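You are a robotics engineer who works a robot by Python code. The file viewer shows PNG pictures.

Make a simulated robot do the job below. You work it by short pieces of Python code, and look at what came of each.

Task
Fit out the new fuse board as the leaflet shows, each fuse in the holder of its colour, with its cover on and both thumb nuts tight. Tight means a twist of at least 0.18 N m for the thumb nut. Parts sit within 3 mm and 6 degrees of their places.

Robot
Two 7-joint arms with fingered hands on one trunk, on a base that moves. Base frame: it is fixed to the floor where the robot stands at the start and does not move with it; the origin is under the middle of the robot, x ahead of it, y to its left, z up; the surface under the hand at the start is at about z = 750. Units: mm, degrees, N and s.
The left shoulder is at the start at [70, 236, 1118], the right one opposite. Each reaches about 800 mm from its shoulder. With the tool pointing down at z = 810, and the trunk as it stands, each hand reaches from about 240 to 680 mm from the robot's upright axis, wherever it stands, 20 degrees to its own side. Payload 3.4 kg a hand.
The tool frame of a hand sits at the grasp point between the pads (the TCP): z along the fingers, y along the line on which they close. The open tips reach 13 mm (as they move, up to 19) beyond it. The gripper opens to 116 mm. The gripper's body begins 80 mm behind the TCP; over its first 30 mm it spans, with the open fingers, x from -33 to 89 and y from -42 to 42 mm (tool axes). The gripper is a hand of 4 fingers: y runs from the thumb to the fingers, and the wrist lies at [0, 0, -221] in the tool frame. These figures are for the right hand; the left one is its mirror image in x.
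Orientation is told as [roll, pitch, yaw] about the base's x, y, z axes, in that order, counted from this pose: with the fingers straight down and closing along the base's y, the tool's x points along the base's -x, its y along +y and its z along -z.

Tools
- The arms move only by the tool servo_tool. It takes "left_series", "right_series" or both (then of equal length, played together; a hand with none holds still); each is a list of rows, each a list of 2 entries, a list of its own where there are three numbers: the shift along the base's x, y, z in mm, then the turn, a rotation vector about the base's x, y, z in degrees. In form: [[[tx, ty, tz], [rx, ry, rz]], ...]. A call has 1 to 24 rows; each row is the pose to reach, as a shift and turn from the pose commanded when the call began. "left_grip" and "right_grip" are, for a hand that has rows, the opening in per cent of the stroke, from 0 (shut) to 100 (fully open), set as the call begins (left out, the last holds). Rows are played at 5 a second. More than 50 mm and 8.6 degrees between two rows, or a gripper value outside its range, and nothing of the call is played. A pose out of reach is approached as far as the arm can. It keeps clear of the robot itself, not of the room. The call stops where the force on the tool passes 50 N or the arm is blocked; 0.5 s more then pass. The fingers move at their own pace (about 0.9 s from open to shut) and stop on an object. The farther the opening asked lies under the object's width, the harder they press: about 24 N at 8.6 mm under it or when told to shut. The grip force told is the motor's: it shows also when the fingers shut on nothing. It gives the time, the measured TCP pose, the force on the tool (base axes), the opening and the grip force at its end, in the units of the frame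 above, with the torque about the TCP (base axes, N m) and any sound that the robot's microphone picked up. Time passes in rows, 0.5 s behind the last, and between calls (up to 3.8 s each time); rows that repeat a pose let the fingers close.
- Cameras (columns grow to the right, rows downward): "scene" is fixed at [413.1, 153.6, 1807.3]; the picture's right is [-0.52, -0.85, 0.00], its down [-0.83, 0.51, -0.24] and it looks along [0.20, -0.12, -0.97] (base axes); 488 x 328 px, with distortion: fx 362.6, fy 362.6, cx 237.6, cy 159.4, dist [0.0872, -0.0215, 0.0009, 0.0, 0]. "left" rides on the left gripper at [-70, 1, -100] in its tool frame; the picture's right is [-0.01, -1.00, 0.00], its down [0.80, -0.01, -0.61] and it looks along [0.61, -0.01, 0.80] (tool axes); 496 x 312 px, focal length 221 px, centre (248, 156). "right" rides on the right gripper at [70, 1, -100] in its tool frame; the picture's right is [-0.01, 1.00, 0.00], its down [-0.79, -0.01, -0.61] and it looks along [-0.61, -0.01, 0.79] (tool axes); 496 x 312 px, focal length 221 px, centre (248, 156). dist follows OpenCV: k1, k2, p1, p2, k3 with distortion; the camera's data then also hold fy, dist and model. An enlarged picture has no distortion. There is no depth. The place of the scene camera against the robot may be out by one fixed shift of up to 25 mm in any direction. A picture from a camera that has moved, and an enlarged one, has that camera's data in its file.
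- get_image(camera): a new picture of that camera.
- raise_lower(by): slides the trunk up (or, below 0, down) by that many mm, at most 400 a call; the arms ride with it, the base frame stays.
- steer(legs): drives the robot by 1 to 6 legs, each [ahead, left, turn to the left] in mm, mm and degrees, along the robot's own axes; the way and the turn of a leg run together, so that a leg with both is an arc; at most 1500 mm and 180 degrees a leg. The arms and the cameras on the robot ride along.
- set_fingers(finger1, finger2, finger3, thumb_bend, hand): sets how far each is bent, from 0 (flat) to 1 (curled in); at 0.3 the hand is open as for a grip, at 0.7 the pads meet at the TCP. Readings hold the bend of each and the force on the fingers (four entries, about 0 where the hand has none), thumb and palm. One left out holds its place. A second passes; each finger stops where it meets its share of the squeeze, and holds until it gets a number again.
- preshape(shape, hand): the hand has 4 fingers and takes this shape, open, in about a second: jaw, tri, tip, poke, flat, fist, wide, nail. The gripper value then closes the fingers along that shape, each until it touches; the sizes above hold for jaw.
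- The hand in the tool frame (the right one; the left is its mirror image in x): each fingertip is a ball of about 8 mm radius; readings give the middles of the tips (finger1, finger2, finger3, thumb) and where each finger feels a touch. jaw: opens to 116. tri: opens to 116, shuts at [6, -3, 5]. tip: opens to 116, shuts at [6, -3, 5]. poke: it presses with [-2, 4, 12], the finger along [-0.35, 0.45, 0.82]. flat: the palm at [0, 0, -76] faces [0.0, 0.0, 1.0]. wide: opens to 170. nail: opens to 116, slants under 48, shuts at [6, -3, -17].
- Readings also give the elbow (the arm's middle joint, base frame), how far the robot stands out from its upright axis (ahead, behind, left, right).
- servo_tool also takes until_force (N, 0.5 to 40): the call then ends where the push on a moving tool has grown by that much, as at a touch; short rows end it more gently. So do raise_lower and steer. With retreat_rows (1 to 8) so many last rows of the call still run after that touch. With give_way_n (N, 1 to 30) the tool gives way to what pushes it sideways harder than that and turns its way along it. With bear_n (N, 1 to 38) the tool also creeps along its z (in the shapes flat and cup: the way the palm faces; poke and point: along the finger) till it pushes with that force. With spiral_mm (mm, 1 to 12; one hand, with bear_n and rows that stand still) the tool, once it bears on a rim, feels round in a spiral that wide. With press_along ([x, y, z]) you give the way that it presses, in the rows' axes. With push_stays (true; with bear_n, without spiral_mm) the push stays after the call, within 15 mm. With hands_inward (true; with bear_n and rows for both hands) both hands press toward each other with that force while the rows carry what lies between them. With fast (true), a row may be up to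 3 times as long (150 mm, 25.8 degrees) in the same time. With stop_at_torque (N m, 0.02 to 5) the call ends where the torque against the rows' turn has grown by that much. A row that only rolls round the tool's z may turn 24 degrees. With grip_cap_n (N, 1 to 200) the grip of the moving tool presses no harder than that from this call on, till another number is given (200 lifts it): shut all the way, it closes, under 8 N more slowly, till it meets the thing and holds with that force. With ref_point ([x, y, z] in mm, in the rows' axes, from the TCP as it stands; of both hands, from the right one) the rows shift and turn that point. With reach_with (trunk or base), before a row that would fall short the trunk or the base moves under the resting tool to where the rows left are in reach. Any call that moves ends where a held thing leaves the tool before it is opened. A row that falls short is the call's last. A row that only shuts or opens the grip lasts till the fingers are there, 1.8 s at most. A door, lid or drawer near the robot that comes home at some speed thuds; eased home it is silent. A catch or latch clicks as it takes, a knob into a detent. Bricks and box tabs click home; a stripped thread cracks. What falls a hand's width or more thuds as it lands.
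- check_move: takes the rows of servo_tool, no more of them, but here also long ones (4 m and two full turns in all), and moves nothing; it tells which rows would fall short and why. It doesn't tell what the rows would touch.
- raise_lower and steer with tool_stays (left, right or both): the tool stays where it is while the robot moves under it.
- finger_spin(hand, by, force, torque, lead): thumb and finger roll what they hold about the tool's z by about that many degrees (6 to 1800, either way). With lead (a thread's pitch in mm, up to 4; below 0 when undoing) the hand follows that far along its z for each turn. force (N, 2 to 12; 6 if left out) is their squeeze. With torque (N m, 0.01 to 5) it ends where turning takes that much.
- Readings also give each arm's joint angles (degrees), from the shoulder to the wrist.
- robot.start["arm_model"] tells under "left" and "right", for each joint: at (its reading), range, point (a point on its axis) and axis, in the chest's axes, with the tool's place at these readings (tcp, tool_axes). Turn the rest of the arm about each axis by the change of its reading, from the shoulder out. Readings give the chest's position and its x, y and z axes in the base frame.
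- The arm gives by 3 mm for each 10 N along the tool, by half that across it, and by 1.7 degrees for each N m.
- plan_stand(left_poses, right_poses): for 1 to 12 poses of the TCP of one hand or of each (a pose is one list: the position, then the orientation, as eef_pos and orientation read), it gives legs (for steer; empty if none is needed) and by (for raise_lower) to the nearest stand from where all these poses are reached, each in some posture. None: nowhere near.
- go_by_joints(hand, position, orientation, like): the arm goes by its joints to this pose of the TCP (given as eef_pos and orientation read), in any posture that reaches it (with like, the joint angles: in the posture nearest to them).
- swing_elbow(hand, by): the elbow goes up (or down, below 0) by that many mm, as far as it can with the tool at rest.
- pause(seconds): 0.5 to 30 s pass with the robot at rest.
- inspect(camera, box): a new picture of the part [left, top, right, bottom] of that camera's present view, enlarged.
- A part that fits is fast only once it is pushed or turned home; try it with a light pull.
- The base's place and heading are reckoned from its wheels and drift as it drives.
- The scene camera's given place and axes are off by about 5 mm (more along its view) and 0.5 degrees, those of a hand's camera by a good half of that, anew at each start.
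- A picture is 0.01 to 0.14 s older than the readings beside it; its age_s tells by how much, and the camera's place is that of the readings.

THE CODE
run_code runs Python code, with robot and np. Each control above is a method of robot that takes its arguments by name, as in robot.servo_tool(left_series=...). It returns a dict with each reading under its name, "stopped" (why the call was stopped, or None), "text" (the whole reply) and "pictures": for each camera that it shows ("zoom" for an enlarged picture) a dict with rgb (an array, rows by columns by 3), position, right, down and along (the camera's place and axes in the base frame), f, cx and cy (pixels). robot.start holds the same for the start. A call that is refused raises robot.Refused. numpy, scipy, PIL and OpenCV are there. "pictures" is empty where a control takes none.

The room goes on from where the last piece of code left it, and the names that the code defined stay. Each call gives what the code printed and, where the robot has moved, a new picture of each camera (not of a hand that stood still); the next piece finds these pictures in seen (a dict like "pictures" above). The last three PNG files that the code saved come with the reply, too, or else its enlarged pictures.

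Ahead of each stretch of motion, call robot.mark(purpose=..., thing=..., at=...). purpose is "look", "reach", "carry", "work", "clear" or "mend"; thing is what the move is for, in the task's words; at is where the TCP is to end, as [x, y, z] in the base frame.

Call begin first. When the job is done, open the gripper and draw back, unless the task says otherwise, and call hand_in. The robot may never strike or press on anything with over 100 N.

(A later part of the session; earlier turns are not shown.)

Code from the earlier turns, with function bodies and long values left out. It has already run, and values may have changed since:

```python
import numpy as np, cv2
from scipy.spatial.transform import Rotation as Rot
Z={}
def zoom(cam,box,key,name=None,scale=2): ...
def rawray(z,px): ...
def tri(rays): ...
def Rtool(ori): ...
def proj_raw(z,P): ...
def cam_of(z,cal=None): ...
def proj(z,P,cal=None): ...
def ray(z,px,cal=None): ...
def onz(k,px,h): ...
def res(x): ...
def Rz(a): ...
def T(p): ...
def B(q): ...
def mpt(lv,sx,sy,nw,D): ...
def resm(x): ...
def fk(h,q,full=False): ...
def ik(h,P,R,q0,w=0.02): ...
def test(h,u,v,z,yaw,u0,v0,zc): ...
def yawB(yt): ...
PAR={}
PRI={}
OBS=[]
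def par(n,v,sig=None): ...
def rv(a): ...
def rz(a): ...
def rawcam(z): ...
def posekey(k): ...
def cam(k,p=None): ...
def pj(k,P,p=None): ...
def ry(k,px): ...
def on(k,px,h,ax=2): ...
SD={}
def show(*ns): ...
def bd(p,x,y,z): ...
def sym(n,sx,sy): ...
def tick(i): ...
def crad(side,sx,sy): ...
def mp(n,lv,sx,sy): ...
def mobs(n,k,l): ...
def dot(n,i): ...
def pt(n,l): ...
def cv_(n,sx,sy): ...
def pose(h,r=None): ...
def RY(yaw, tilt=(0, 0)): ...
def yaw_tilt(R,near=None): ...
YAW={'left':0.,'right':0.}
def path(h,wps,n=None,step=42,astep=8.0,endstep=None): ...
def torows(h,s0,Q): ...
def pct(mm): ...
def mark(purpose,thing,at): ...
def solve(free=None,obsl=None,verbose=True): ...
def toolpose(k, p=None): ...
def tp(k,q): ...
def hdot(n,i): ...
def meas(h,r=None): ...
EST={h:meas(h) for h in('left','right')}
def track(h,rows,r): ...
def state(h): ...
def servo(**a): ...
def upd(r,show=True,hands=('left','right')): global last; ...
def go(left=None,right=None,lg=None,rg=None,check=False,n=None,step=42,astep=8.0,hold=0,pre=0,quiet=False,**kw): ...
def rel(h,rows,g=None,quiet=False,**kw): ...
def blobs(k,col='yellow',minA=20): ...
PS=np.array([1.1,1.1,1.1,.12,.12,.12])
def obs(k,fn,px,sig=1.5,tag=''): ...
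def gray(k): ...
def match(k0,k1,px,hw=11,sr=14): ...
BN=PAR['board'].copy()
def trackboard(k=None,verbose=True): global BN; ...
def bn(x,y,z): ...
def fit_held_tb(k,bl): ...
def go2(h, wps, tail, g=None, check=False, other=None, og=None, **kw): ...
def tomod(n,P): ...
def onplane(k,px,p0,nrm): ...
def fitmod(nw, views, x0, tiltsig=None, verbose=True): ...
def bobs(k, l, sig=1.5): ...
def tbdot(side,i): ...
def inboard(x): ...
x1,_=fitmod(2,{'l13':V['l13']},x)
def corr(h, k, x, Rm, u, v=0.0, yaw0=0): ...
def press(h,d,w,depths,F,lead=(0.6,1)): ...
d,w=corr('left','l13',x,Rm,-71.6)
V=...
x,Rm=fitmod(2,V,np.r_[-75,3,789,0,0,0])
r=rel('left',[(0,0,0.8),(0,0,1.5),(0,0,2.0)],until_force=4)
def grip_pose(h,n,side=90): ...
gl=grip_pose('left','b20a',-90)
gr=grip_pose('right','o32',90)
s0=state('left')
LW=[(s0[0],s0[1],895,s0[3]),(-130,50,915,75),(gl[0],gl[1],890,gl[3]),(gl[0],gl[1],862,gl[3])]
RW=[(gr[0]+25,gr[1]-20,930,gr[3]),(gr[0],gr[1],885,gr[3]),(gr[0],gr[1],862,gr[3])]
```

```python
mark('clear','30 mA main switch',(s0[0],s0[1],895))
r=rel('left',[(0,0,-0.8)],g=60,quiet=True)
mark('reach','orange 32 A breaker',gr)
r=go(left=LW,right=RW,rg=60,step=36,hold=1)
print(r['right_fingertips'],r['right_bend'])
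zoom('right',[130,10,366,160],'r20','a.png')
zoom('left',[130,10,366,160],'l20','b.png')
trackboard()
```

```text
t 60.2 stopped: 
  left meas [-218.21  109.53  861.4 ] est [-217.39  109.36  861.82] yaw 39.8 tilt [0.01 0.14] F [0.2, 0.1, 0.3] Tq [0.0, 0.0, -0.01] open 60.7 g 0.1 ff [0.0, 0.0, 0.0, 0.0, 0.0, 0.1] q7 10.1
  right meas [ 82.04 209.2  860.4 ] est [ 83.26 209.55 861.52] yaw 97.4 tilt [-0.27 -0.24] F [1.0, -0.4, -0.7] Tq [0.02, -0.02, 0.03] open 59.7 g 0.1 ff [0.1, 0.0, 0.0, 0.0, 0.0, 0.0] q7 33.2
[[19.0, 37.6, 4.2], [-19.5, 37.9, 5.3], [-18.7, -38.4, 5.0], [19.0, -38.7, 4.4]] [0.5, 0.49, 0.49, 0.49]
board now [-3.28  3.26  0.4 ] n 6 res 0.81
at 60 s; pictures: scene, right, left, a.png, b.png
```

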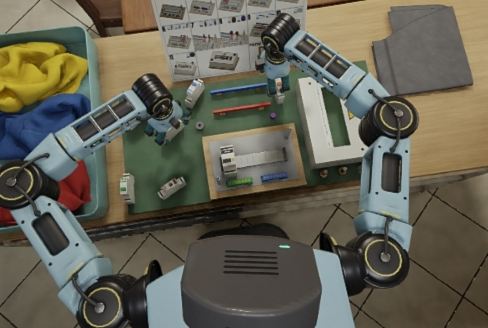

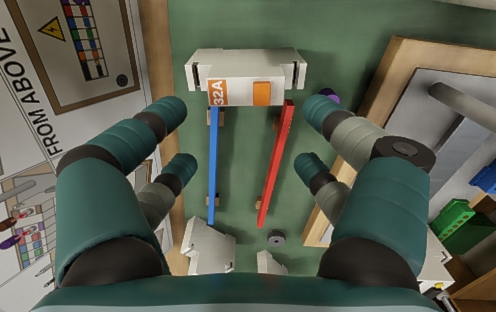

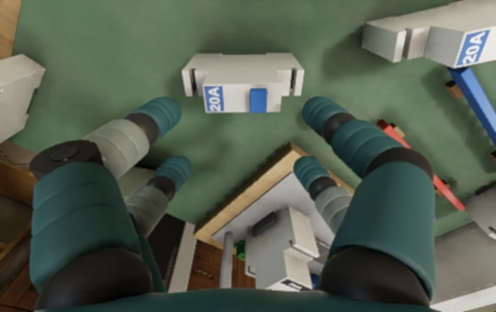

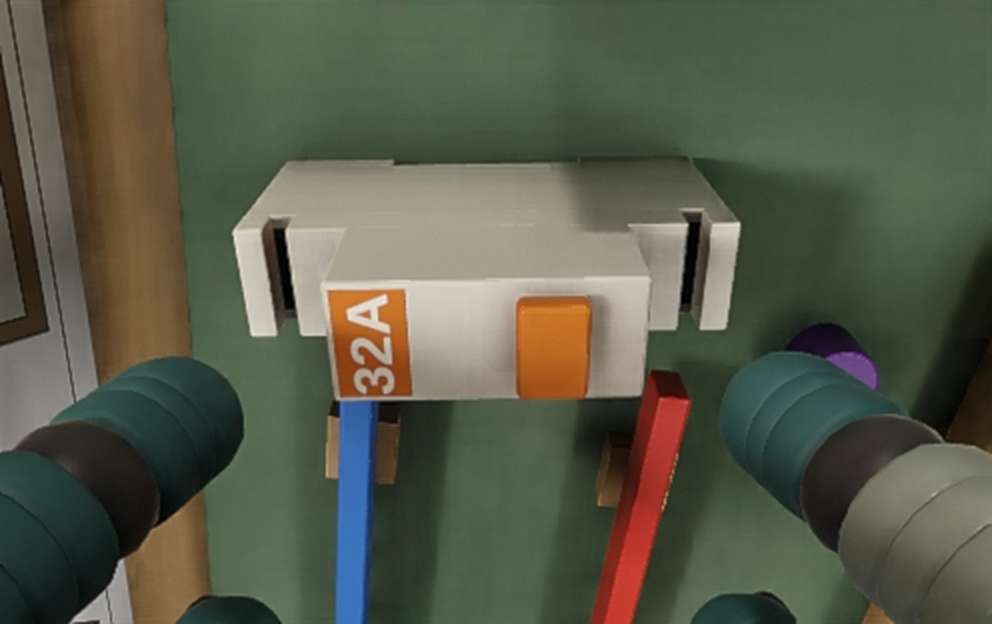

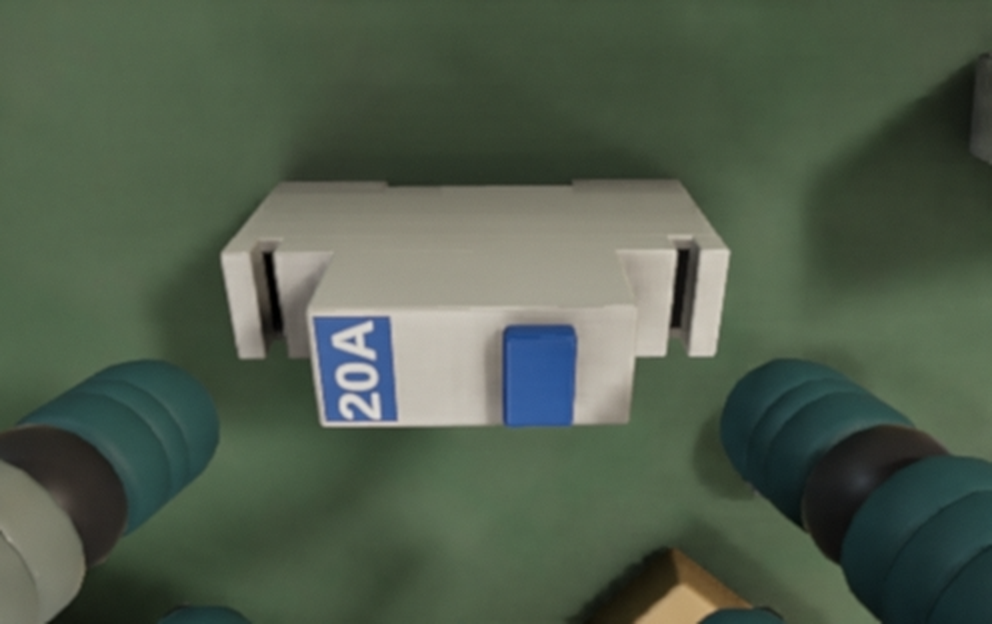

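```python
mobs('o32','r20',[('n',1,1,(321,284)),('n',1,-1,(650,277)),('n',-1,1,(334,403)),('n',-1,-1,(644,397)),('s',1,1,(233,232)),('s',1,-1,(740,222)),('s',-1,1,(250,336)),('s',-1,-1,(727,329)),('b',1,1,(287,161)),('b',1,-1,(691,156))])
mobs('b20a','l20',[('n',1,1,(308,310)),('n',1,-1,(636,305)),('n',-1,1,(322,427)),('n',-1,-1,(630,423)),('s',1,1,(222,252)),('s',1,-1,(729,249)),('s',-1,1,(239,358)),('s',-1,-1,(716,356)),('b',1,1,(277,183)),('b',1,-1,(680,179))])
obs('r20',tp('r20',(19,0,5)),(482,425),np.array([2,15]),'tips');obs('r20',tp('r20',(-19,0,5)),(487,640),np.array([3,25]),'tips')
keep={n:PAR[n].copy() for n in PAR};B0=PAR['board'].copy()
used=set(posekey(o[0]) for o in OBS if Z[o[0]]['cam']!='scene')
solve(free=[n for n in PAR if not n.startswith('pose_') or n in used]);show('mat','md','cam_left','cam_right','pitch','plate','rail','board','o32','b20a',posekey('r20'),posekey('l20'))
BN=BN+PAR['board']-B0
for h,k,n,sd in(('right','r20','o32',90),('left','l20','b20a',-90)):
    o,R=toolpose(k);print(h,o,yaw_tilt(R,YAW[h]),grip_pose(h,n,sd),state(h))
```

```text
rms/sig 0.96 worst [(3.9, 'l1_mods', 'g16', [151.0, 196.0]), (3.6, 'r_6A', 'h6', [436.0, 210.0]), (3.4, 'r_b2', 'board', [361.0, 153.0]), (3.0, 's7', 'b20b', [555.0, 267.0]), (2.8, 'l1_board', 'board', [520.0, 424.0])]
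mat [762.94] +- [1.33]
md [17.07 44.51 79.65 47.91 73.8 ] +- [0.07 0.12 0.17 0.25 0.28]
cam_left [ 2.73 -0.05  2.09  0.2   0.1   0.13] +- [0.25 0.85 1.1  0.1  0.1  0.1 ]
cam_right [ 1.37  0.69 -2.01 -0.22 -0.04 -0.18] +- [0.31 0.96 1.22 0.08 0.1  0.11]
pitch [18.05] +- [0.05]
plate [121.71  75.57 785.07] +- [0.28 0.21 1.36]
rail [ 90.43  17.15 792.65] +- [0.25 0.16 1.33]
board [-3.76  3.57  0.15] +- [0.56 0.51 0.1 ]
o32 [102.62 212.12   7.74] +- [0.69 0.56 0.16]
b20a [-229.42  123.78 -229.55] +- [0.49 0.56 0.17]
pose_right_751.9_-219.8_959.7 [ 0.35  0.05 -0.34  0.01  0.03 -0.09] +- [0.65 0.59 0.68 0.1  0.1  0.11]
pose_left_865.5_181.6_960.9 [ 0.68 -0.84  0.41  0.02 -0.05 -0.09] +- [0.55 0.53 0.54 0.1  0.1  0.11]
right [ 81.16 209.93 859.1 ] (np.float64(97.27601782763236), array([-0.3 , -0.26])) [ 83.79 209.56 827.94  97.74] [ 83.26 209.55 861.52  97.47  -0.08  -0.07]
left [-217.94  110.21  861.1 ] (np.float64(39.69825507719921), array([0.11, 0.13])) [-217.1   109.32  827.94   40.45] [-217.39  109.36  861.82   40.05    0.      0.04]
at 60 s; pictures: none, as the robot has not moved
```

```python
gr=grip_pose('right','o32',90)
r=go(right=[(gr[0]+0.5,gr[1],829.5,gr[3])],step=12)
r=upd(robot.set_fingers(finger1=0.7,thumb_bend=0.7,hand='right'),hands=['right']);print(r['right_fingertips'],r['right_bend'])
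zoom('right',[130,30,366,200],'r21','a.png')
```

```text
t 61.5 stopped: 
  right meas [ 84.99 208.94 830.4 ] est [ 84.5  209.37 829.77] yaw 98.0 tilt [ 0.04 -0.3 ] F [0.4, 0.5, -0.5] Tq [-0.03, 0.02, -0.03] open 59.7 g 0.2 ff [0.1, 0.0, 0.1, 0.0, 0.0, 0.0] q7 32.3
t 62.6 stopped: 
  right meas [ 83.59 209.65 832.1 ] est [ 84.5  209.37 829.77] yaw 98.0 tilt [-0.03 -0.51] F [0.2, -0.3, 5.5] Tq [-0.1, 0.07, 0.02] open 41.2 g 7.6 ff [7.5, 0.0, 0.1, 0.1, 8.5, 0.1] q7 32.3
[[19.0, 36.4, 8.0], [-19.5, 37.9, 5.3], [-18.7, -38.4, 5.0], [19.3, -19.0, 9.5]] [0.5, 0.49, 0.49, 0.67]
at 63 s; pictures: scene, right, a.png
```

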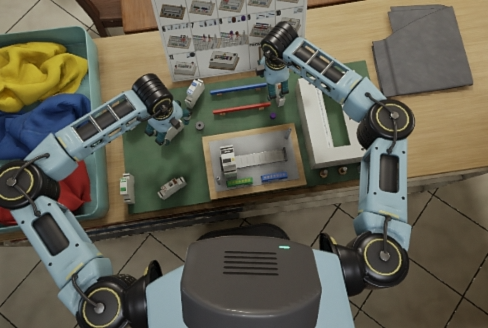

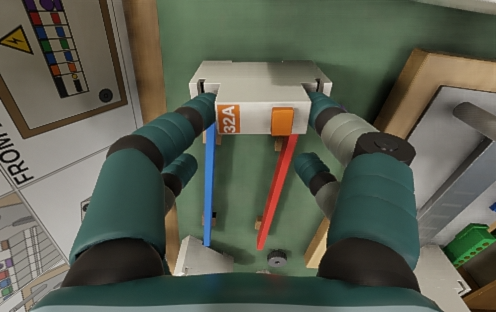

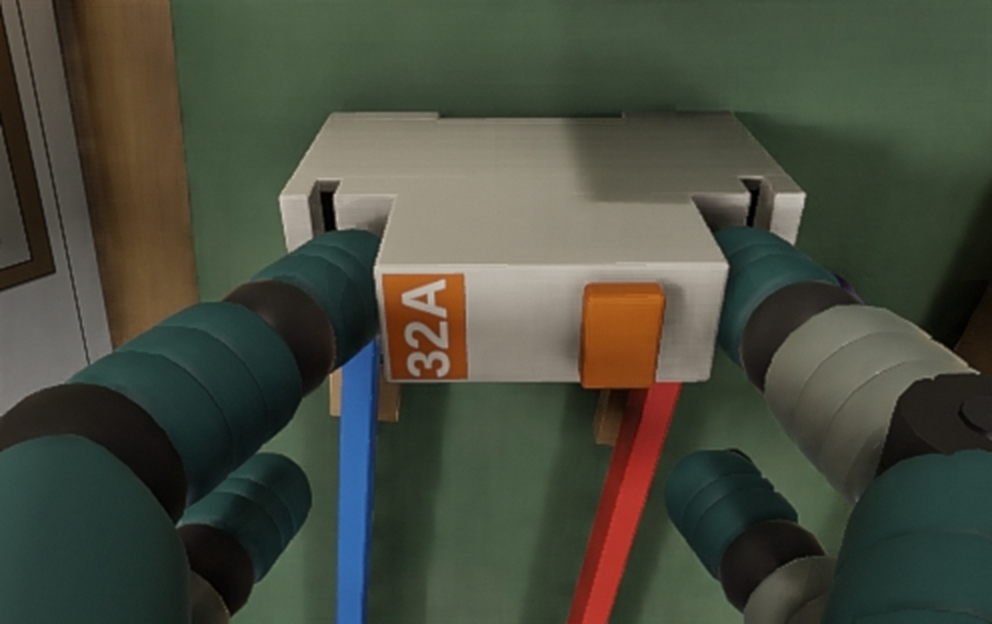

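```python
x,Rm=fitmod(1,{'r21':[('n',1,1,(374,267)),('n',1,-1,(729,264)),('n',-1,1,(386,383)),('n',-1,-1,(709,380)),('s',1,1,(279,196)),('s',1,-1,(806,193)),('b',1,1,(333,112)),('b',1,-1,(734,111))]},np.r_[102,220,763,7,0,0])
o,R=toolpose('r21');print(o,R.T@(x[:3]-o),R.T@(x[:3]+Rm@[0,0,60]-o))
mark('carry','orange 32 A breaker',bn(-64,-8,856))
r=rel('right',[(0,0,3),(0,0,7)]);print(r['right_fingertips'])
r=upd(robot.set_fingers(finger1=0.7,thumb_bend=0.7,hand='right'),hands=['right']);print(r['right_fingertips'],r['right_bend'])
zoom('right',[130,30,366,200],'r22','a.png')
```

```text
module [103.36 204.52 762.68   8.08  -0.04  -0.16] +- [0.23 0.21 0.34 0.18 0.19 0.22] maxres 1.0
[ 82.82 210.51 830.25] [18.87  8.84 67.74] [19.28  8.73  7.74]
t 63.8 stopped: 
  right meas [ 83.69 209.69 837.1 ] est [ 84.26 209.47 836.87] yaw 98.0 tilt [ 0.14 -0.28] F [-0.6, -0.3, -0.9] Tq [0.01, 0.01, -0.01] open 41.1 g 7.7 ff [7.4, 0.1, 0.0, 0.0, 7.3, 0.1] q7 32.5
[[19.0, 36.0, 9.0], [-19.5, 37.9, 5.3], [-18.7, -38.4, 5.0], [19.1, -19.7, 9.1]]
t 64.6 stopped: 
  right meas [ 83.55 209.74 837.2 ] est [ 84.26 209.47 836.87] yaw 98.0 tilt [ 0.14 -0.28] F [-0.7, 0.2, -1.4] Tq [-0.01, -0.02, 0.0] open 40.2 g 15.5 ff [15.6, 0.1, 0.0, 0.1, 15.4, 0.1] q7 32.5
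[[19.1, 49.3, 8.1], [-19.5, 37.9, 5.3], [-18.7, -38.4, 5.0], [19.1, -5.8, 3.1]] [0.41, 0.49, 0.49, 0.72]
at 65 s; pictures: scene, right, a.png
```

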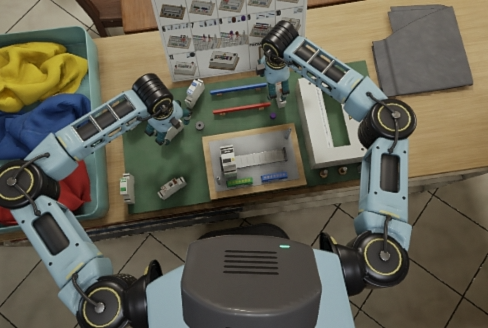

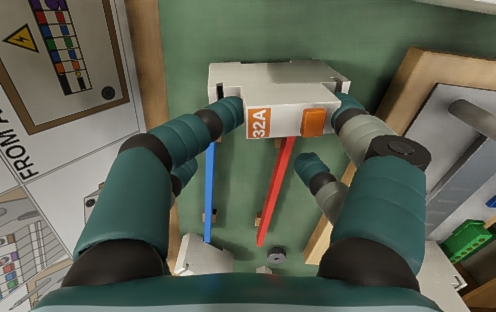

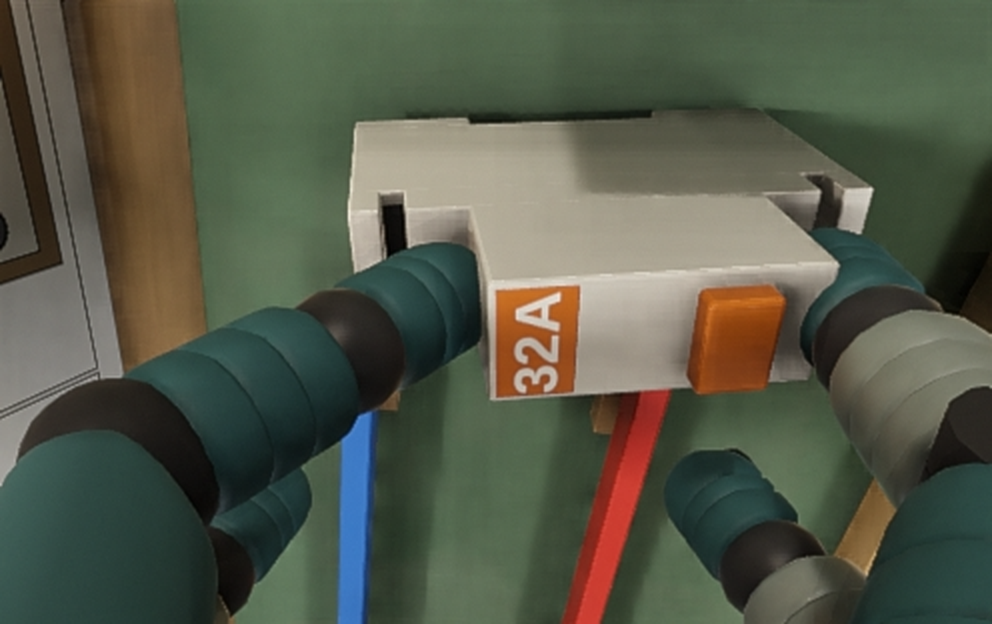

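```python
x,Rm=fitmod(1,{'r22':[('n',1,1,(486,281)),('n',1,-1,(839,262)),('n',-1,1,(491,402)),('s',1,1,(348,211)),('s',1,-1,(874,188)),('b',1,1,(355,123)),('b',1,-1,(762,109))]},np.r_[102,210,770,7,0,0])
o,R=toolpose('r22');print(R.T@(x[:3]+Rm@[0,0,60]-o),[ (x[:3]+Rm@[0,s_*40,0]).round(1) for s_ in(-1,1)])
mark('mend','orange 32 A breaker',EST['right'][0])
r=rel('right',[(0,0,1),(0,0,1)],g=33);print(r['right_fingertips'],r['right_bend'])
zoom('right',[130,30,366,200],'r23','a.png')
```

```text
module [105.04 199.03 770.58   7.9    6.4    1.1 ] +- [0.21 0.28 0.39 0.19 0.26 0.2 ] maxres 1.7
[19.39 21.22  5.29] [array([110.5, 159.7, 766.1]), array([ 99.6, 238.4, 775.1])]
t 65.6 stopped: 
  right meas [ 83.92 209.14 837.6 ] est [ 84.16 209.37 837.79] yaw 98.0 tilt [ 0.24 -0.27] F [-0.2, -0.3, 0.5] Tq [-0.02, -0.02, -0.05] open 35.8 g 0.0 ff [3.0, 0.1, 0.1, 0.0, 2.5, 0.0] q7 32.6
[[18.9, 31.2, 5.1], [-18.4, 24.6, 5.0], [-18.5, -24.9, 4.9], [19.0, -27.4, 4.6]] [0.54, 0.58, 0.58, 0.58]
at 66 s; pictures: scene, right, a.png
```

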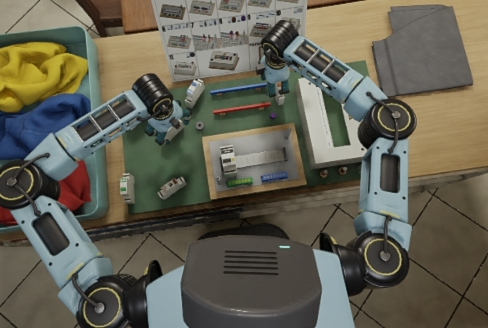

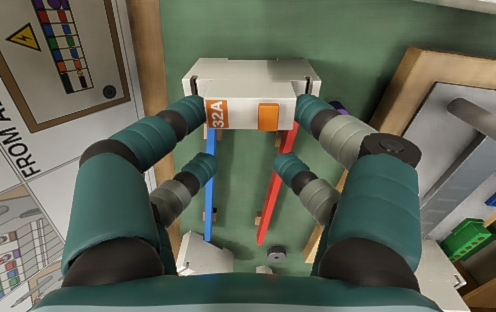

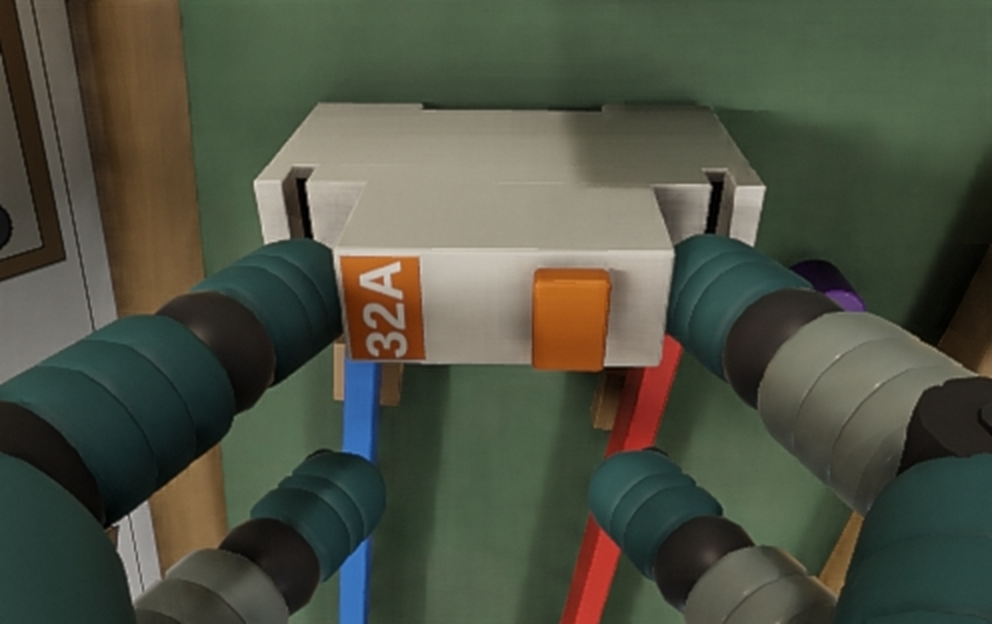

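```python
x,Rm=fitmod(1,{'r23':[('n',1,1,(334,249)),('n',1,-1,(674,251)),('n',-1,1,(347,363)),('n',-1,-1,(662,366)),('s',1,1,(254,181)),('s',1,-1,(767,186)),('b',1,1,(319,103)),('b',1,-1,(706,105))]},np.r_[102,210,763,7,0,0])
o,R=toolpose('r23');qq=R.T@(x[:3]+Rm@[0,0,60]-o);print(qq,x[3]+90-yaw_tilt(R,98)[0])
d=R@(qq-[19,0,5]);dy=x[3]+90-yaw_tilt(R,98)[0];print(d)
r=rel('right',[(d[0]*.5,d[1]*.5,d[2]*.2,dy*.5),(d[0],d[1],d[2]*.7,dy),(d[0],d[1],d[2],dy)],g=54,quiet=True)
r=rel('right',[(0,0,0)],g=0);print(r['right_fingertips'],r['right_bend'])
zoom('right',[130,30,366,200],'r24','a.png')
```

```text
module [102.48 207.62 764.85   7.74  -1.66  -0.43] +- [0.22 0.32 0.42 0.2  0.31 0.21] maxres 3.4
[19.37  3.13 12.4 ] -0.09202601537715793
[ 0.84 -3.04 -7.4 ]
t 68.5 stopped: 
  right meas [ 84.52 206.24 830.  ] est [ 84.76 206.31 830.19] yaw 98.0 tilt [ 0.14 -0.28] F [0.6, 0.2, 0.5] Tq [0.01, -0.02, -0.03] open 37.9 g 0.0 ff [0.0, 0.0, 0.1, 0.0, 0.1, 0.1] q7 32.9
[[19.7, 27.6, 4.9], [-18.7, 14.9, 4.6], [-19.2, -14.6, 4.9], [18.6, -34.0, 5.2]] [0.57, 0.65, 0.65, 0.52]
at 69 s; pictures: scene, right, a.png
```

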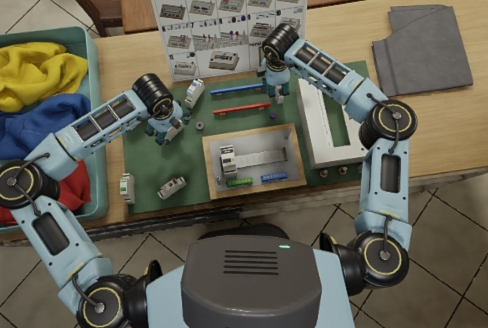

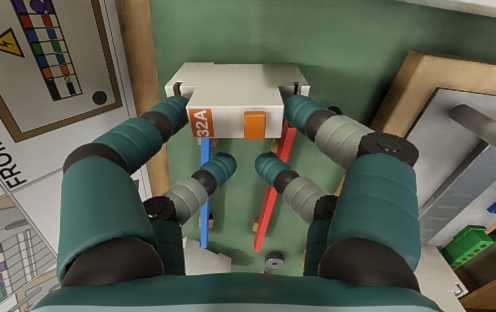

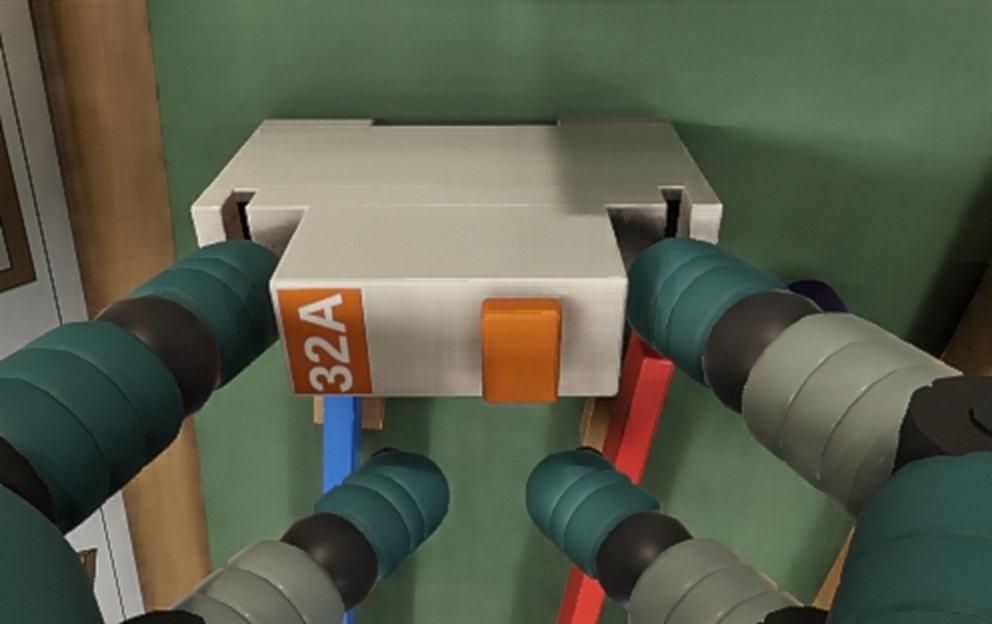

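```python
r=upd(robot.pause(seconds=1.0),hands=['right']);print(r['right_fingertips'],r['right_bend'])
zoom('right',[130,30,366,200],'r25','a.png')
```

```text
t 70.2 stopped: 
  right meas [ 84.52 206.24 830.  ] est [ 84.76 206.31 830.19] yaw 98.0 tilt [ 0.04 -0.3 ] F [0.5, -0.1, -0.6] Tq [0.04, 0.04, -0.01] open 26.7 g 24.0 ff [24.1, 0.0, 0.0, 0.0, 24.1, 0.0] q7 32.9
[[18.8, 24.0, 4.0], [-19.4, 5.7, 4.8], [-18.8, -4.9, 5.4], [19.7, -29.9, 3.6]] [0.59, 0.71, 0.71, 0.54]
at 70 s; pictures: scene, right, a.png
```

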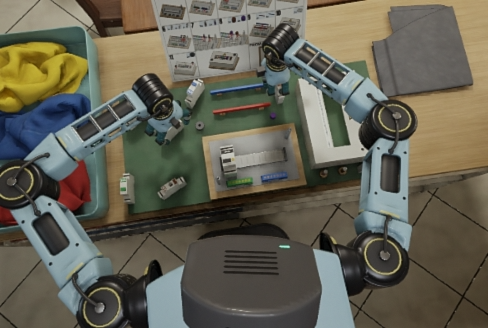

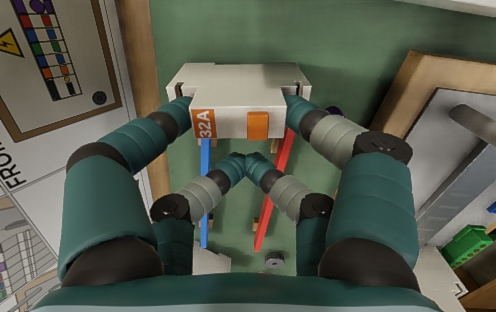

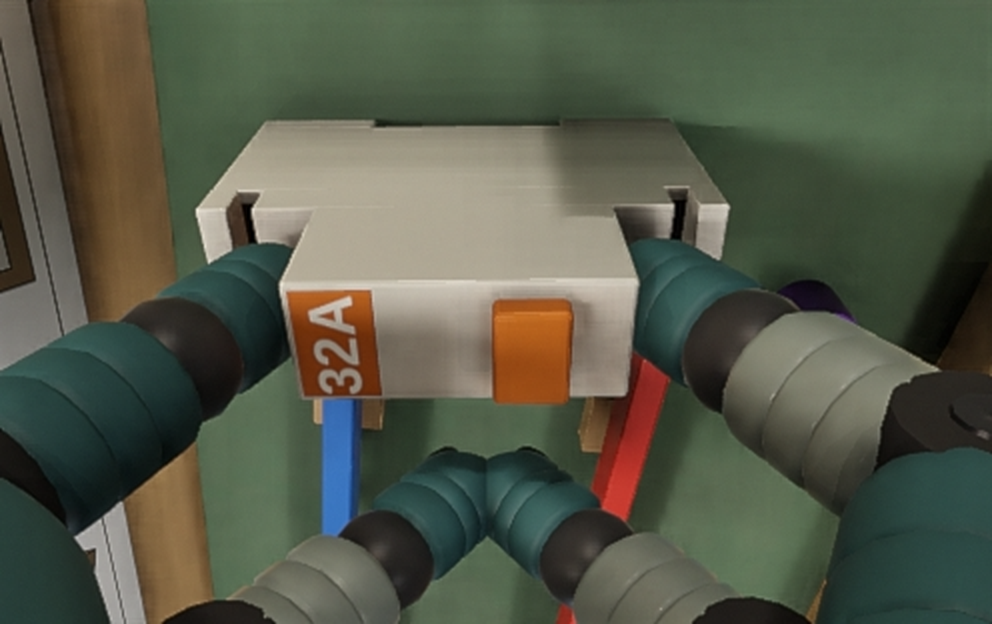

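```python
r=upd(robot.set_fingers(finger2=0.42,finger3=0.42,hand='right'),hands=['right']);print(r['right_fingertips'],r['right_bend'])
zoom('right',[130,30,366,200],'r26','a.png')
```

```text
t 71.3 stopped: 
  right meas [ 84.48 206.33 829.9 ] est [ 84.76 206.31 830.19] yaw 98.0 tilt [ 0.14 -0.28] F [-0.2, -0.9, -0.1] Tq [0.0, 0.01, 0.0] open 39.5 g 21.7 ff [21.7, 0.0, 0.0, 0.0, 22.0, 0.0] q7 32.9
[[18.8, 24.0, 4.0], [-19.0, 28.6, 7.9], [-18.4, -28.7, 8.2], [19.2, -30.8, 4.2]] [0.59, 0.56, 0.56, 0.54]
at 71 s; pictures: scene, right, a.png
```

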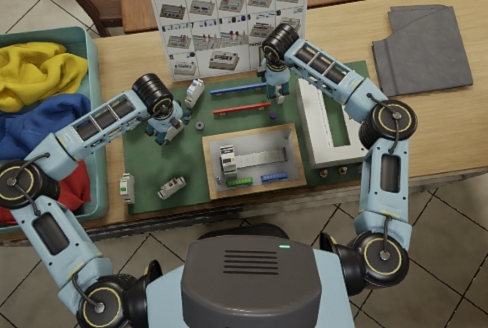

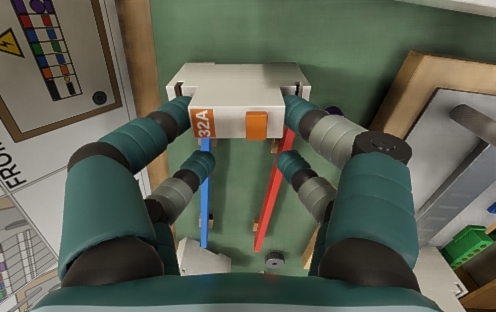

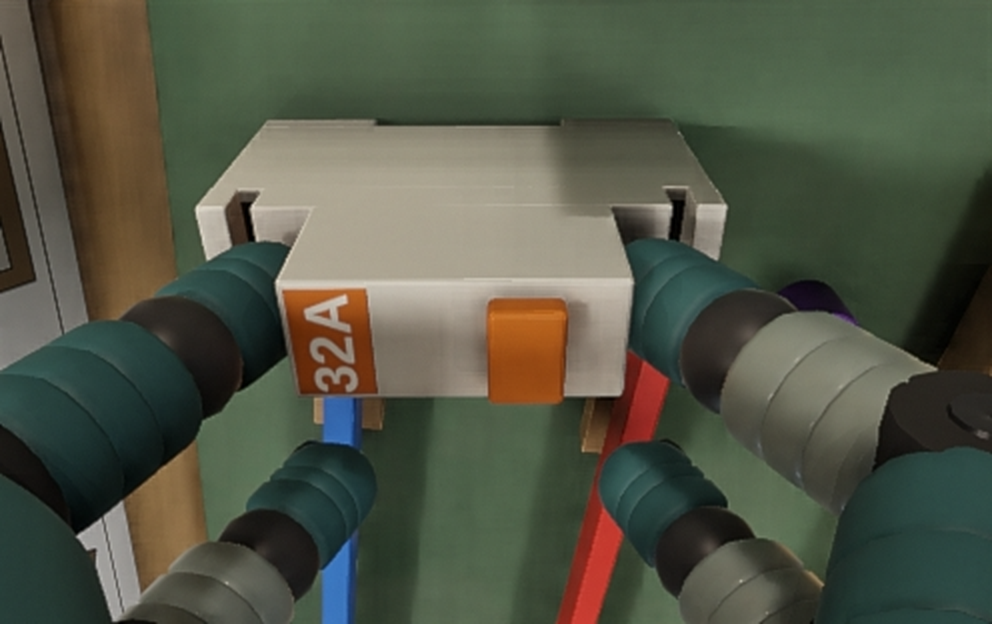

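```python
x,Rm=fitmod(1,{'r26':[('n',1,1,(277,282)),('n',1,-1,(634,280)),('n',-1,1,(299,397)),('n',-1,-1,(623,396)),('s',1,1,(195,207)),('s',1,-1,(727,205)),('b',1,1,(269,121)),('b',1,-1,(673,119))]},np.r_[102,210,763,7,0,0])
def place_pose(h,k,x,Rm,u,v,z,yaw0=0):
    o,R=toolpose(k);dR=rz(BN[2]+yaw0)@Rm.T;Rn=dR@R;y,t=yaw_tilt(Rn,YAW[h]+((BN[2]+yaw0-x[3]+180)%360-180))
    return np.r_[bn(u,v,z)+dR@(o-x[:3]),y,t]
tg=place_pose('right','r26',x,Rm,-45+3,0,799);print(tg)
mark('carry','orange 32 A breaker',tg-[3,0,10,0,0,0]);s0=state('right')
r=go2('right',[(s0[0],s0[1],875,s0[3]),(40,150,903,95),tg],[37,25,13,5,0,0])
print(r['right_fingertips'],r['right_bend'])
zoom('right',[110,0,386,200],'r27','a.png')
zoom('left',[190,150,350,290],'l27','b.png')
```

```text
module [101.86 213.83 763.27   7.86   0.14  -0.01] +- [0.21 0.2  0.36 0.18 0.19 0.2 ] maxres 1.3
[-63.54  -0.58 864.69  90.4   -0.13  -0.27]
t 74.7 stopped: 
  right meas [-63.44  -1.98 865.4 ] est [-63.51  -1.   864.9 ] yaw 90.1 tilt [-0.2  0.1] F [0.0, 1.0, -1.3] Tq [0.05, -0.01, -0.02] open 39.4 g 21.5 ff [21.7, 0.0, 0.0, 0.0, 21.8, 0.0] q7 89.0
[[18.8, 24.0, 4.0], [-19.0, 47.2, 5.0], [-19.3, -47.0, 4.8], [19.2, -30.8, 4.2]] [0.59, 0.43, 0.43, 0.54]
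at 75 s; pictures: scene, right, a.png, b.png
```

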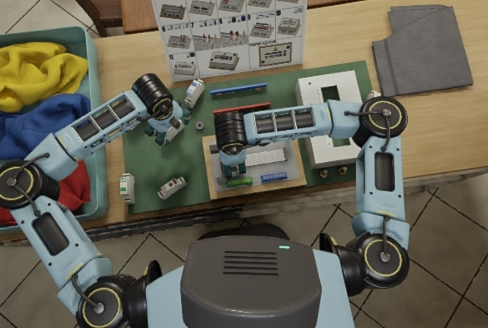

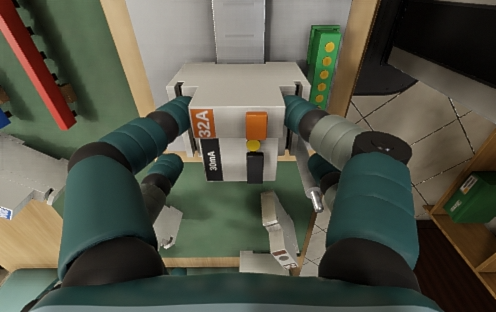

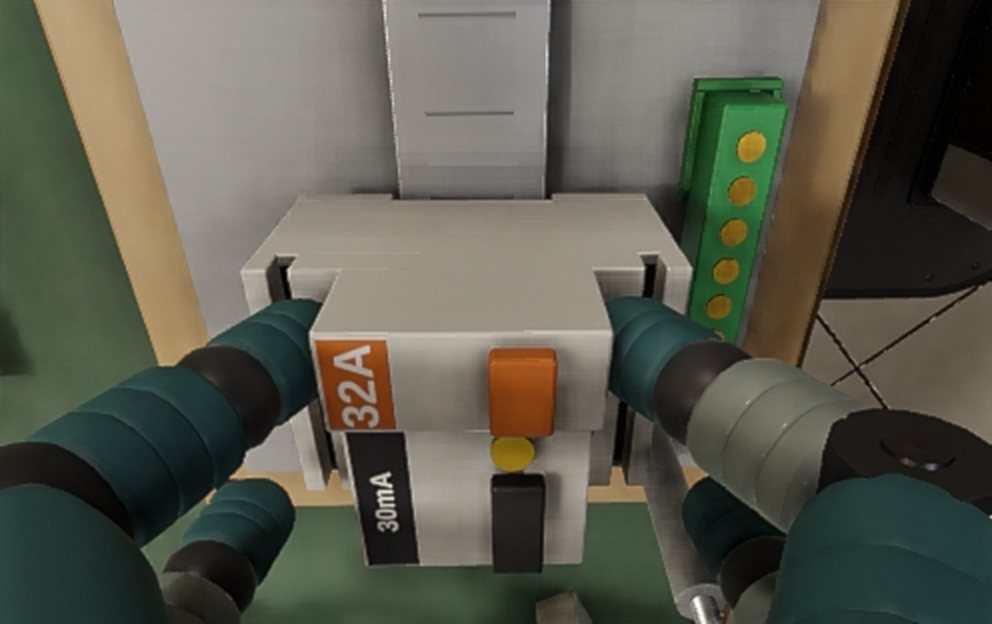

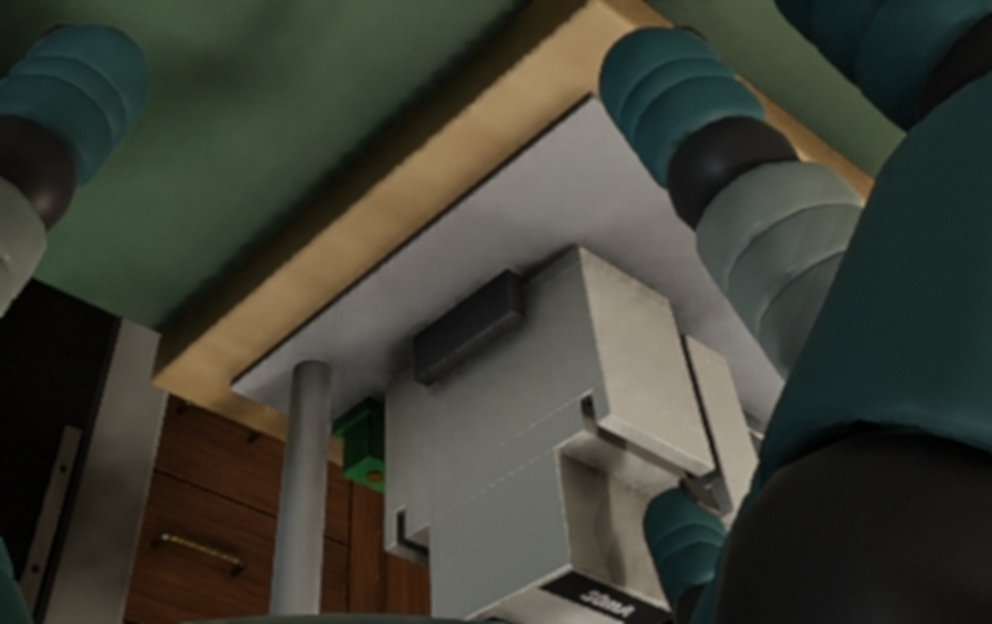

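```python
def seat(u,nw,lv,sx,sy): 
    def fn(p):
        q=mpt(lv,sx,sy,nw,p['md']);return bd(p,u+q[0],q[1],p['plate'][2]+4.0+q[2])
    return fn
def bp(k,fn): return pj(k,fn({**PAR,'board':BN}))[0]
print([bp('r27',tick(i)) for i in(0,-1,-2)])
bobs('r27',[(tick(0),(467,14)),(tick(-1),(470,113))]+[(tbdot(-1,3-i),p) for i,p in enumerate([(752,146),(742,190),(734,232),(726,270),(718,307)])]+[(seat(-72,2,'n',-1,1),(367,565)),(seat(-72,2,'n',-1,-1),(583,564)),(seat(-72,2,'s',-1,1),(307,489))])
x,Rm=fitmod(1,{'r27':[('n',1,1,(309,333)),('n',1,-1,(612,331)),('n',-1,1,(327,433)),('n',-1,-1,(602,431)),('s',1,1,(242,270)),('s',1,-1,(693,267)),('b',1,1,(302,196)),('b',1,-1,(644,194))]},np.r_[-45,3,799,0,0,0]);print(inboard(x))
print('rail edges',[inboard(np.r_[on('r27',p,PAR['rail'][2]),0,0,0])[:2] for p in[(384,10),(398,190),(551,10),(546,190)]])
```

```text
[array([470.89,  20.71]), array([473.64, 118.2 ]), array([476.02, 202.65])]
rms/sig 1.28 worst [(1.9, 'r27', 'b', [467.0, 14.0]), (1.7, 'r27', 'b', [718.0, 307.0]), (1.4, 'r27', 'b', [367.0, 565.0]), (1.4, 'r27', 'b', [470.0, 113.0]), (1.3, 'r27', 'b', [752.0, 146.0])]
r27 [-0.71 -0.32  0.79  0.01  0.03  0.12] +- [0.38 0.36 0.33 0.11 0.12 0.1 ]
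module [-45.93   2.9  797.7    0.19  -0.06   0.24] +- [0.24 0.25 0.39 0.21 0.23 0.23] maxres 1.1
[-42.59   0.05 797.7   -0.18  -0.06   0.24]
rail edges [array([ 1.15, 17.55]), array([-34.06,  18.06]), array([  0.82, -16.88]), array([-34.41, -17.07])]
at 75 s; pictures: none, as the robot has not moved
```

```python
d,w=corr('right','r27',x,Rm,-44.8,0.3)
mark('work','orange 32 A breaker',EST['right'][0]+d-[0,0,9])
r=press('right',d,w,[0.3,1,2.5,4.5,6.5,8.5,10.5,12.5,14.5,16.5,18.5,20.5],18)
print(r['right_fingertips'])
zoom('right',[110,0,386,200],'r28','a.png')
```

```text
shift [-2.48  0.11 -0.08] turn [ 0.06 -0.24  0.18]
t 77.6 stopped: stopped in row 12 (right hand): the force on the tool changed by as much as was asked; the commanded pose now lies on the row's line, as far along as 
  > heard: snap
  right meas [-65.33  -1.38 854.6 ] est [-65.99  -0.89 854.6 ] yaw 90.2 tilt [-0.1 -1. ] F [-2.1, -0.1, 4.4] Tq [-0.07, -0.04, -0.03] open 39.4 g 24.1 ff [24.8, 0.1, 0.0, 0.0, 23.3, 0.1] q7 89.2
[[18.8, 24.0, 4.0], [-18.8, 48.6, 4.7], [-18.7, -47.8, 5.8], [19.2, -30.8, 4.2]]
at 78 s; pictures: scene, right, a.png
```

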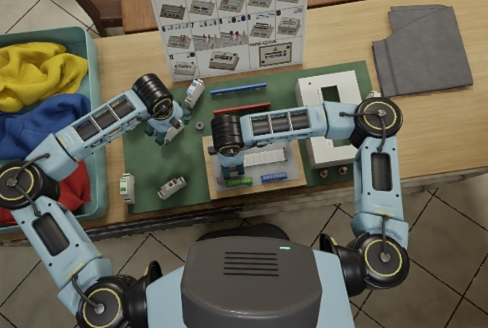

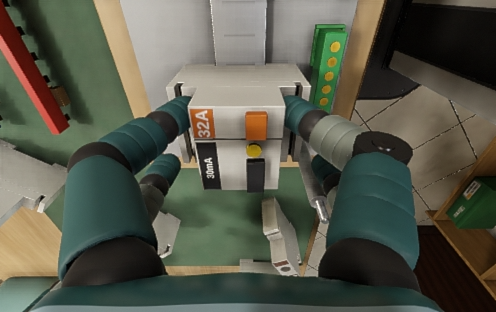

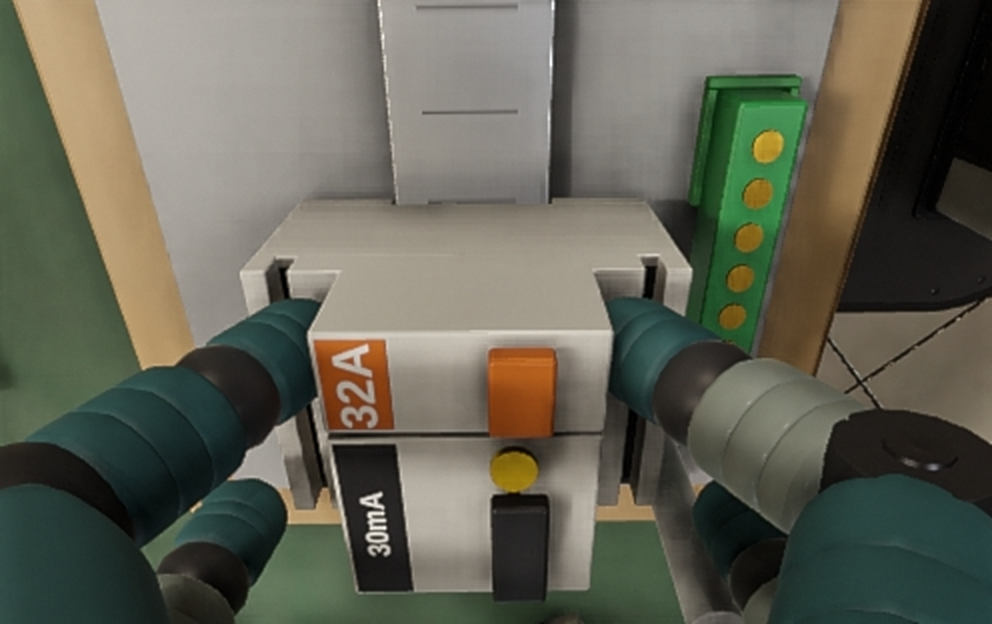

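```python
def pull(h,dz=2.8):
    r=rel(h,[(0,0,dz*.45),(0,0,dz*.8),(0,0,dz)],until_force=6);return r
pull('right',3.2)
def grip_pose(h,n,side,near=True,dz=66.5):
    m=PAR[n];yaw=m[2]+side;yaw=(yaw+180)%360-180
    sx=(-19 if h=='left' else 19)*(1 if near else -1)
    return np.r_[np.r_[m[:2],PAR['mat'][0]+dz]-RY(yaw)@[sx,0,0],yaw]
gl=grip_pose('left','b20a',-90);g6=grip_pose('right','h6',90,near=False);print(gl,g6)
s0=state('right')
mark('clear','orange 32 A breaker',(s0[0],s0[1],900))
r=rel('right',[(0,0,-1.5)],g=60,quiet=True)
mark('reach','blue 20 A breaker',gl)
RW=[(s0[0],s0[1],895,90),(60,-20,935,75),(g6[0],g6[1],905,g6[3])]
go(right=RW,check=True)
r=go(left=[gl],right=RW,lg=56)
def pinch(h,idle=None):
    r=rel(h,[(0,0,0)],g=0,quiet=True)
    for i in range(3):
        if r[h+'_gripper_force']>20:break
        r=upd(robot.pause(seconds=0.5),show=False)
    print('pinch',r[h+'_finger forces'],r[h+'_fingertips'],r[h+'_force'])
    if idle and r[h+'_gripper_force']>18:
        r=upd(robot.set_fingers(hand=h,**idle),hands=[h]);print(r[h+'_fingertips'])
    return r
r=pinch('left',dict(finger2=0.42,finger3=0.42))
zoom('left',[130,30,366,200],'l30','a.png')
trackboard()
```

```text
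t 78.5 stopped: 
  right meas [-66.84  -0.4  855.5 ] est [-66.24  -0.74 857.11] yaw 90.2 tilt [-0.1 -0.5] F [-2.0, -0.1, -3.5] Tq [0.09, -0.03, -0.08] open 39.3 g 22.9 ff [23.9, 0.0, 0.1, 0.0, 21.5, 0.0] q7 89.2
[-217.1   109.32  829.44   40.45] [336.1  -86.26 829.44   0.75]
15 rows; ['every row is in reach']
t 83.7 stopped: 
  left meas [-217.08  110.46  828.7 ] est [-217.09  109.66  829.22] yaw 40.3 tilt [0.16 0.27] F [0.6, 1.6, -0.1] Tq [0.03, 0.02, -0.01] open 55.6 g 0.1 ff [0.0, 0.0, 0.0, 0.0, 0.0, 0.0] q7 10.2
  right meas [337.8  -84.43 904.9 ] est [336.61 -85.71 904.97] yaw 1.1 tilt [0.49 0.31] F [0.1, 0.3, -0.3] Tq [0.03, -0.01, -0.04] open 59.5 g 0.0 ff [0.0, 0.0, 0.1, 0.0, 0.1, 0.0] q7 109.4
pinch [0.6, 0.0, 0.0, 0.0, 0.6, 0.0] [[-19.3, 31.8, 4.7], [18.8, 6.9, 5.9], [19.3, -6.5, 5.3], [-19.5, -28.9, 5.5]] [0.0, 0.1, -1.3]
t 87.4 stopped: 
  left meas [-216.4   110.64  828.8 ] est [-216.87  109.99  829.21] yaw 40.3 tilt [0.16 0.27] F [-0.2, 0.4, -0.2] Tq [-0.02, 0.03, 0.01] open 39.6 g 18.8 ff [18.6, 0.0, 0.1, 0.0, 18.5, 0.0] q7 10.2
[[-19.3, 28.0, 4.3], [19.3, 31.2, 8.8], [18.1, -31.3, 7.3], [-19.3, -27.1, 3.9]]
board now [-3.34  3.17  0.38] n 7 res 0.73
at 87 s; pictures: scene, right, left, a.png
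```

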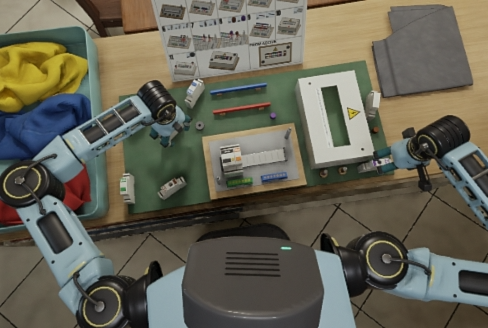

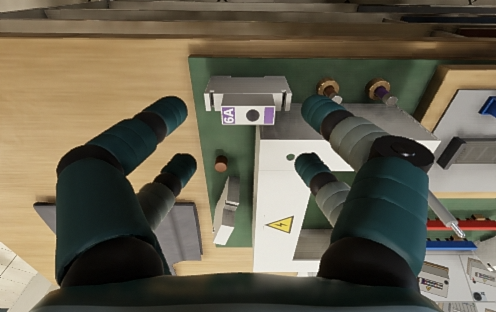

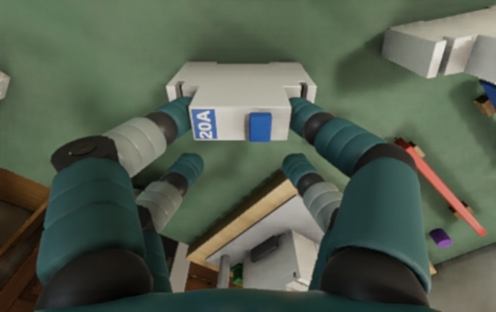

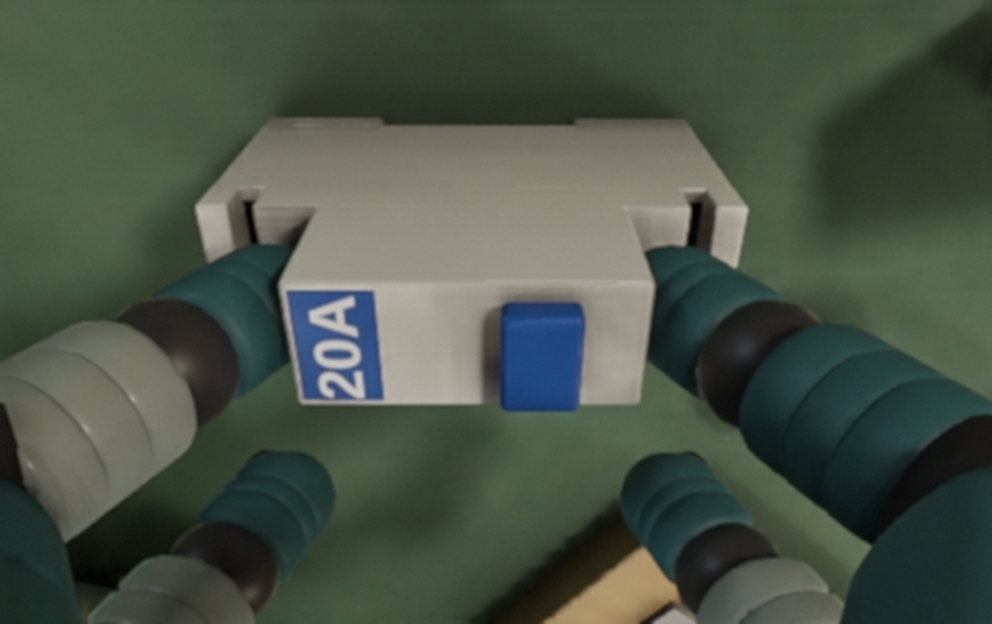

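```python
def V8(a): # clicks in the hand camera with the label to the picture's left
    c=[('n',1,1),('n',1,-1),('n',-1,1),('n',-1,-1),('s',1,1),('s',1,-1),('b',1,1),('b',1,-1)]
    return [k+(p,) for k,p in zip(c,a) if p is not None]
x,Rm=fitmod(1,{'l30':V8([(280,285),(655,281),(300,405),(640,404),(195,206),(749,208),(271,117),(685,119)])},np.r_[PAR['b20a'][:2],763,130,0,0])
o,R=toolpose('l30');HELD=(R.T@(x[:3]-o),R.T@Rm);print(HELD)
tg=place_pose('left','l30',x,Rm,-27+3,0.3,798);print(tg)
mark('carry','blue 20 A breaker',tg-[3,0,9,0,0,0]);s0=state('left')
r=go2('left',[(s0[0],s0[1],875,s0[3]),(-170,100,935,5),(-70,40,948,-70),tg],[55,36,21,10,3,0,0])
print(r['left_fingertips'],r['left_bend'])
zoom('left',[110,0,386,200],'l31','a.png')
```

```text
module [-228.71  123.49  763.59  130.65   -0.03    0.24] +- [0.23 0.22 0.29 0.19 0.22 0.23] maxres 1.7
(array([-18.92,   0.45,  65.15]), array([[-1.  ,  0.01, -0.  ],
       [ 0.01,  1.  ,  0.  ],
       [ 0.  ,  0.  , -1.  ]]))
[-46.31   2.69 863.13 -89.97   0.15  -0.04]
t 93.2 stopped: stopped in row 10 (left hand): the force on the tool passed its limit at 54 N (the readings are from after the stop); the commanded pose is now the me
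  > stops so far: 1, the hardest at 54 N
  left meas [-36.46   6.15 920.6 ] est [-36.46   6.15 920.6 ] yaw -90.4 tilt [ 0.18 -2.6 ] F [-0.5, -2.5, 5.9] Tq [-0.1, 0.1, 0.06] open 38.4 g 19.8 ff [19.6, 0.0, 0.0, 0.0, 19.7, 0.0] q7 -90.6
[[-19.6, 31.8, 5.7], [19.1, 47.8, 5.2], [17.8, -47.7, 4.7], [-19.8, -21.2, 2.4]] [0.53, 0.42, 0.42, 0.58]
at 93 s; hardest force stop 54 N; pictures: scene, left, a.png
```

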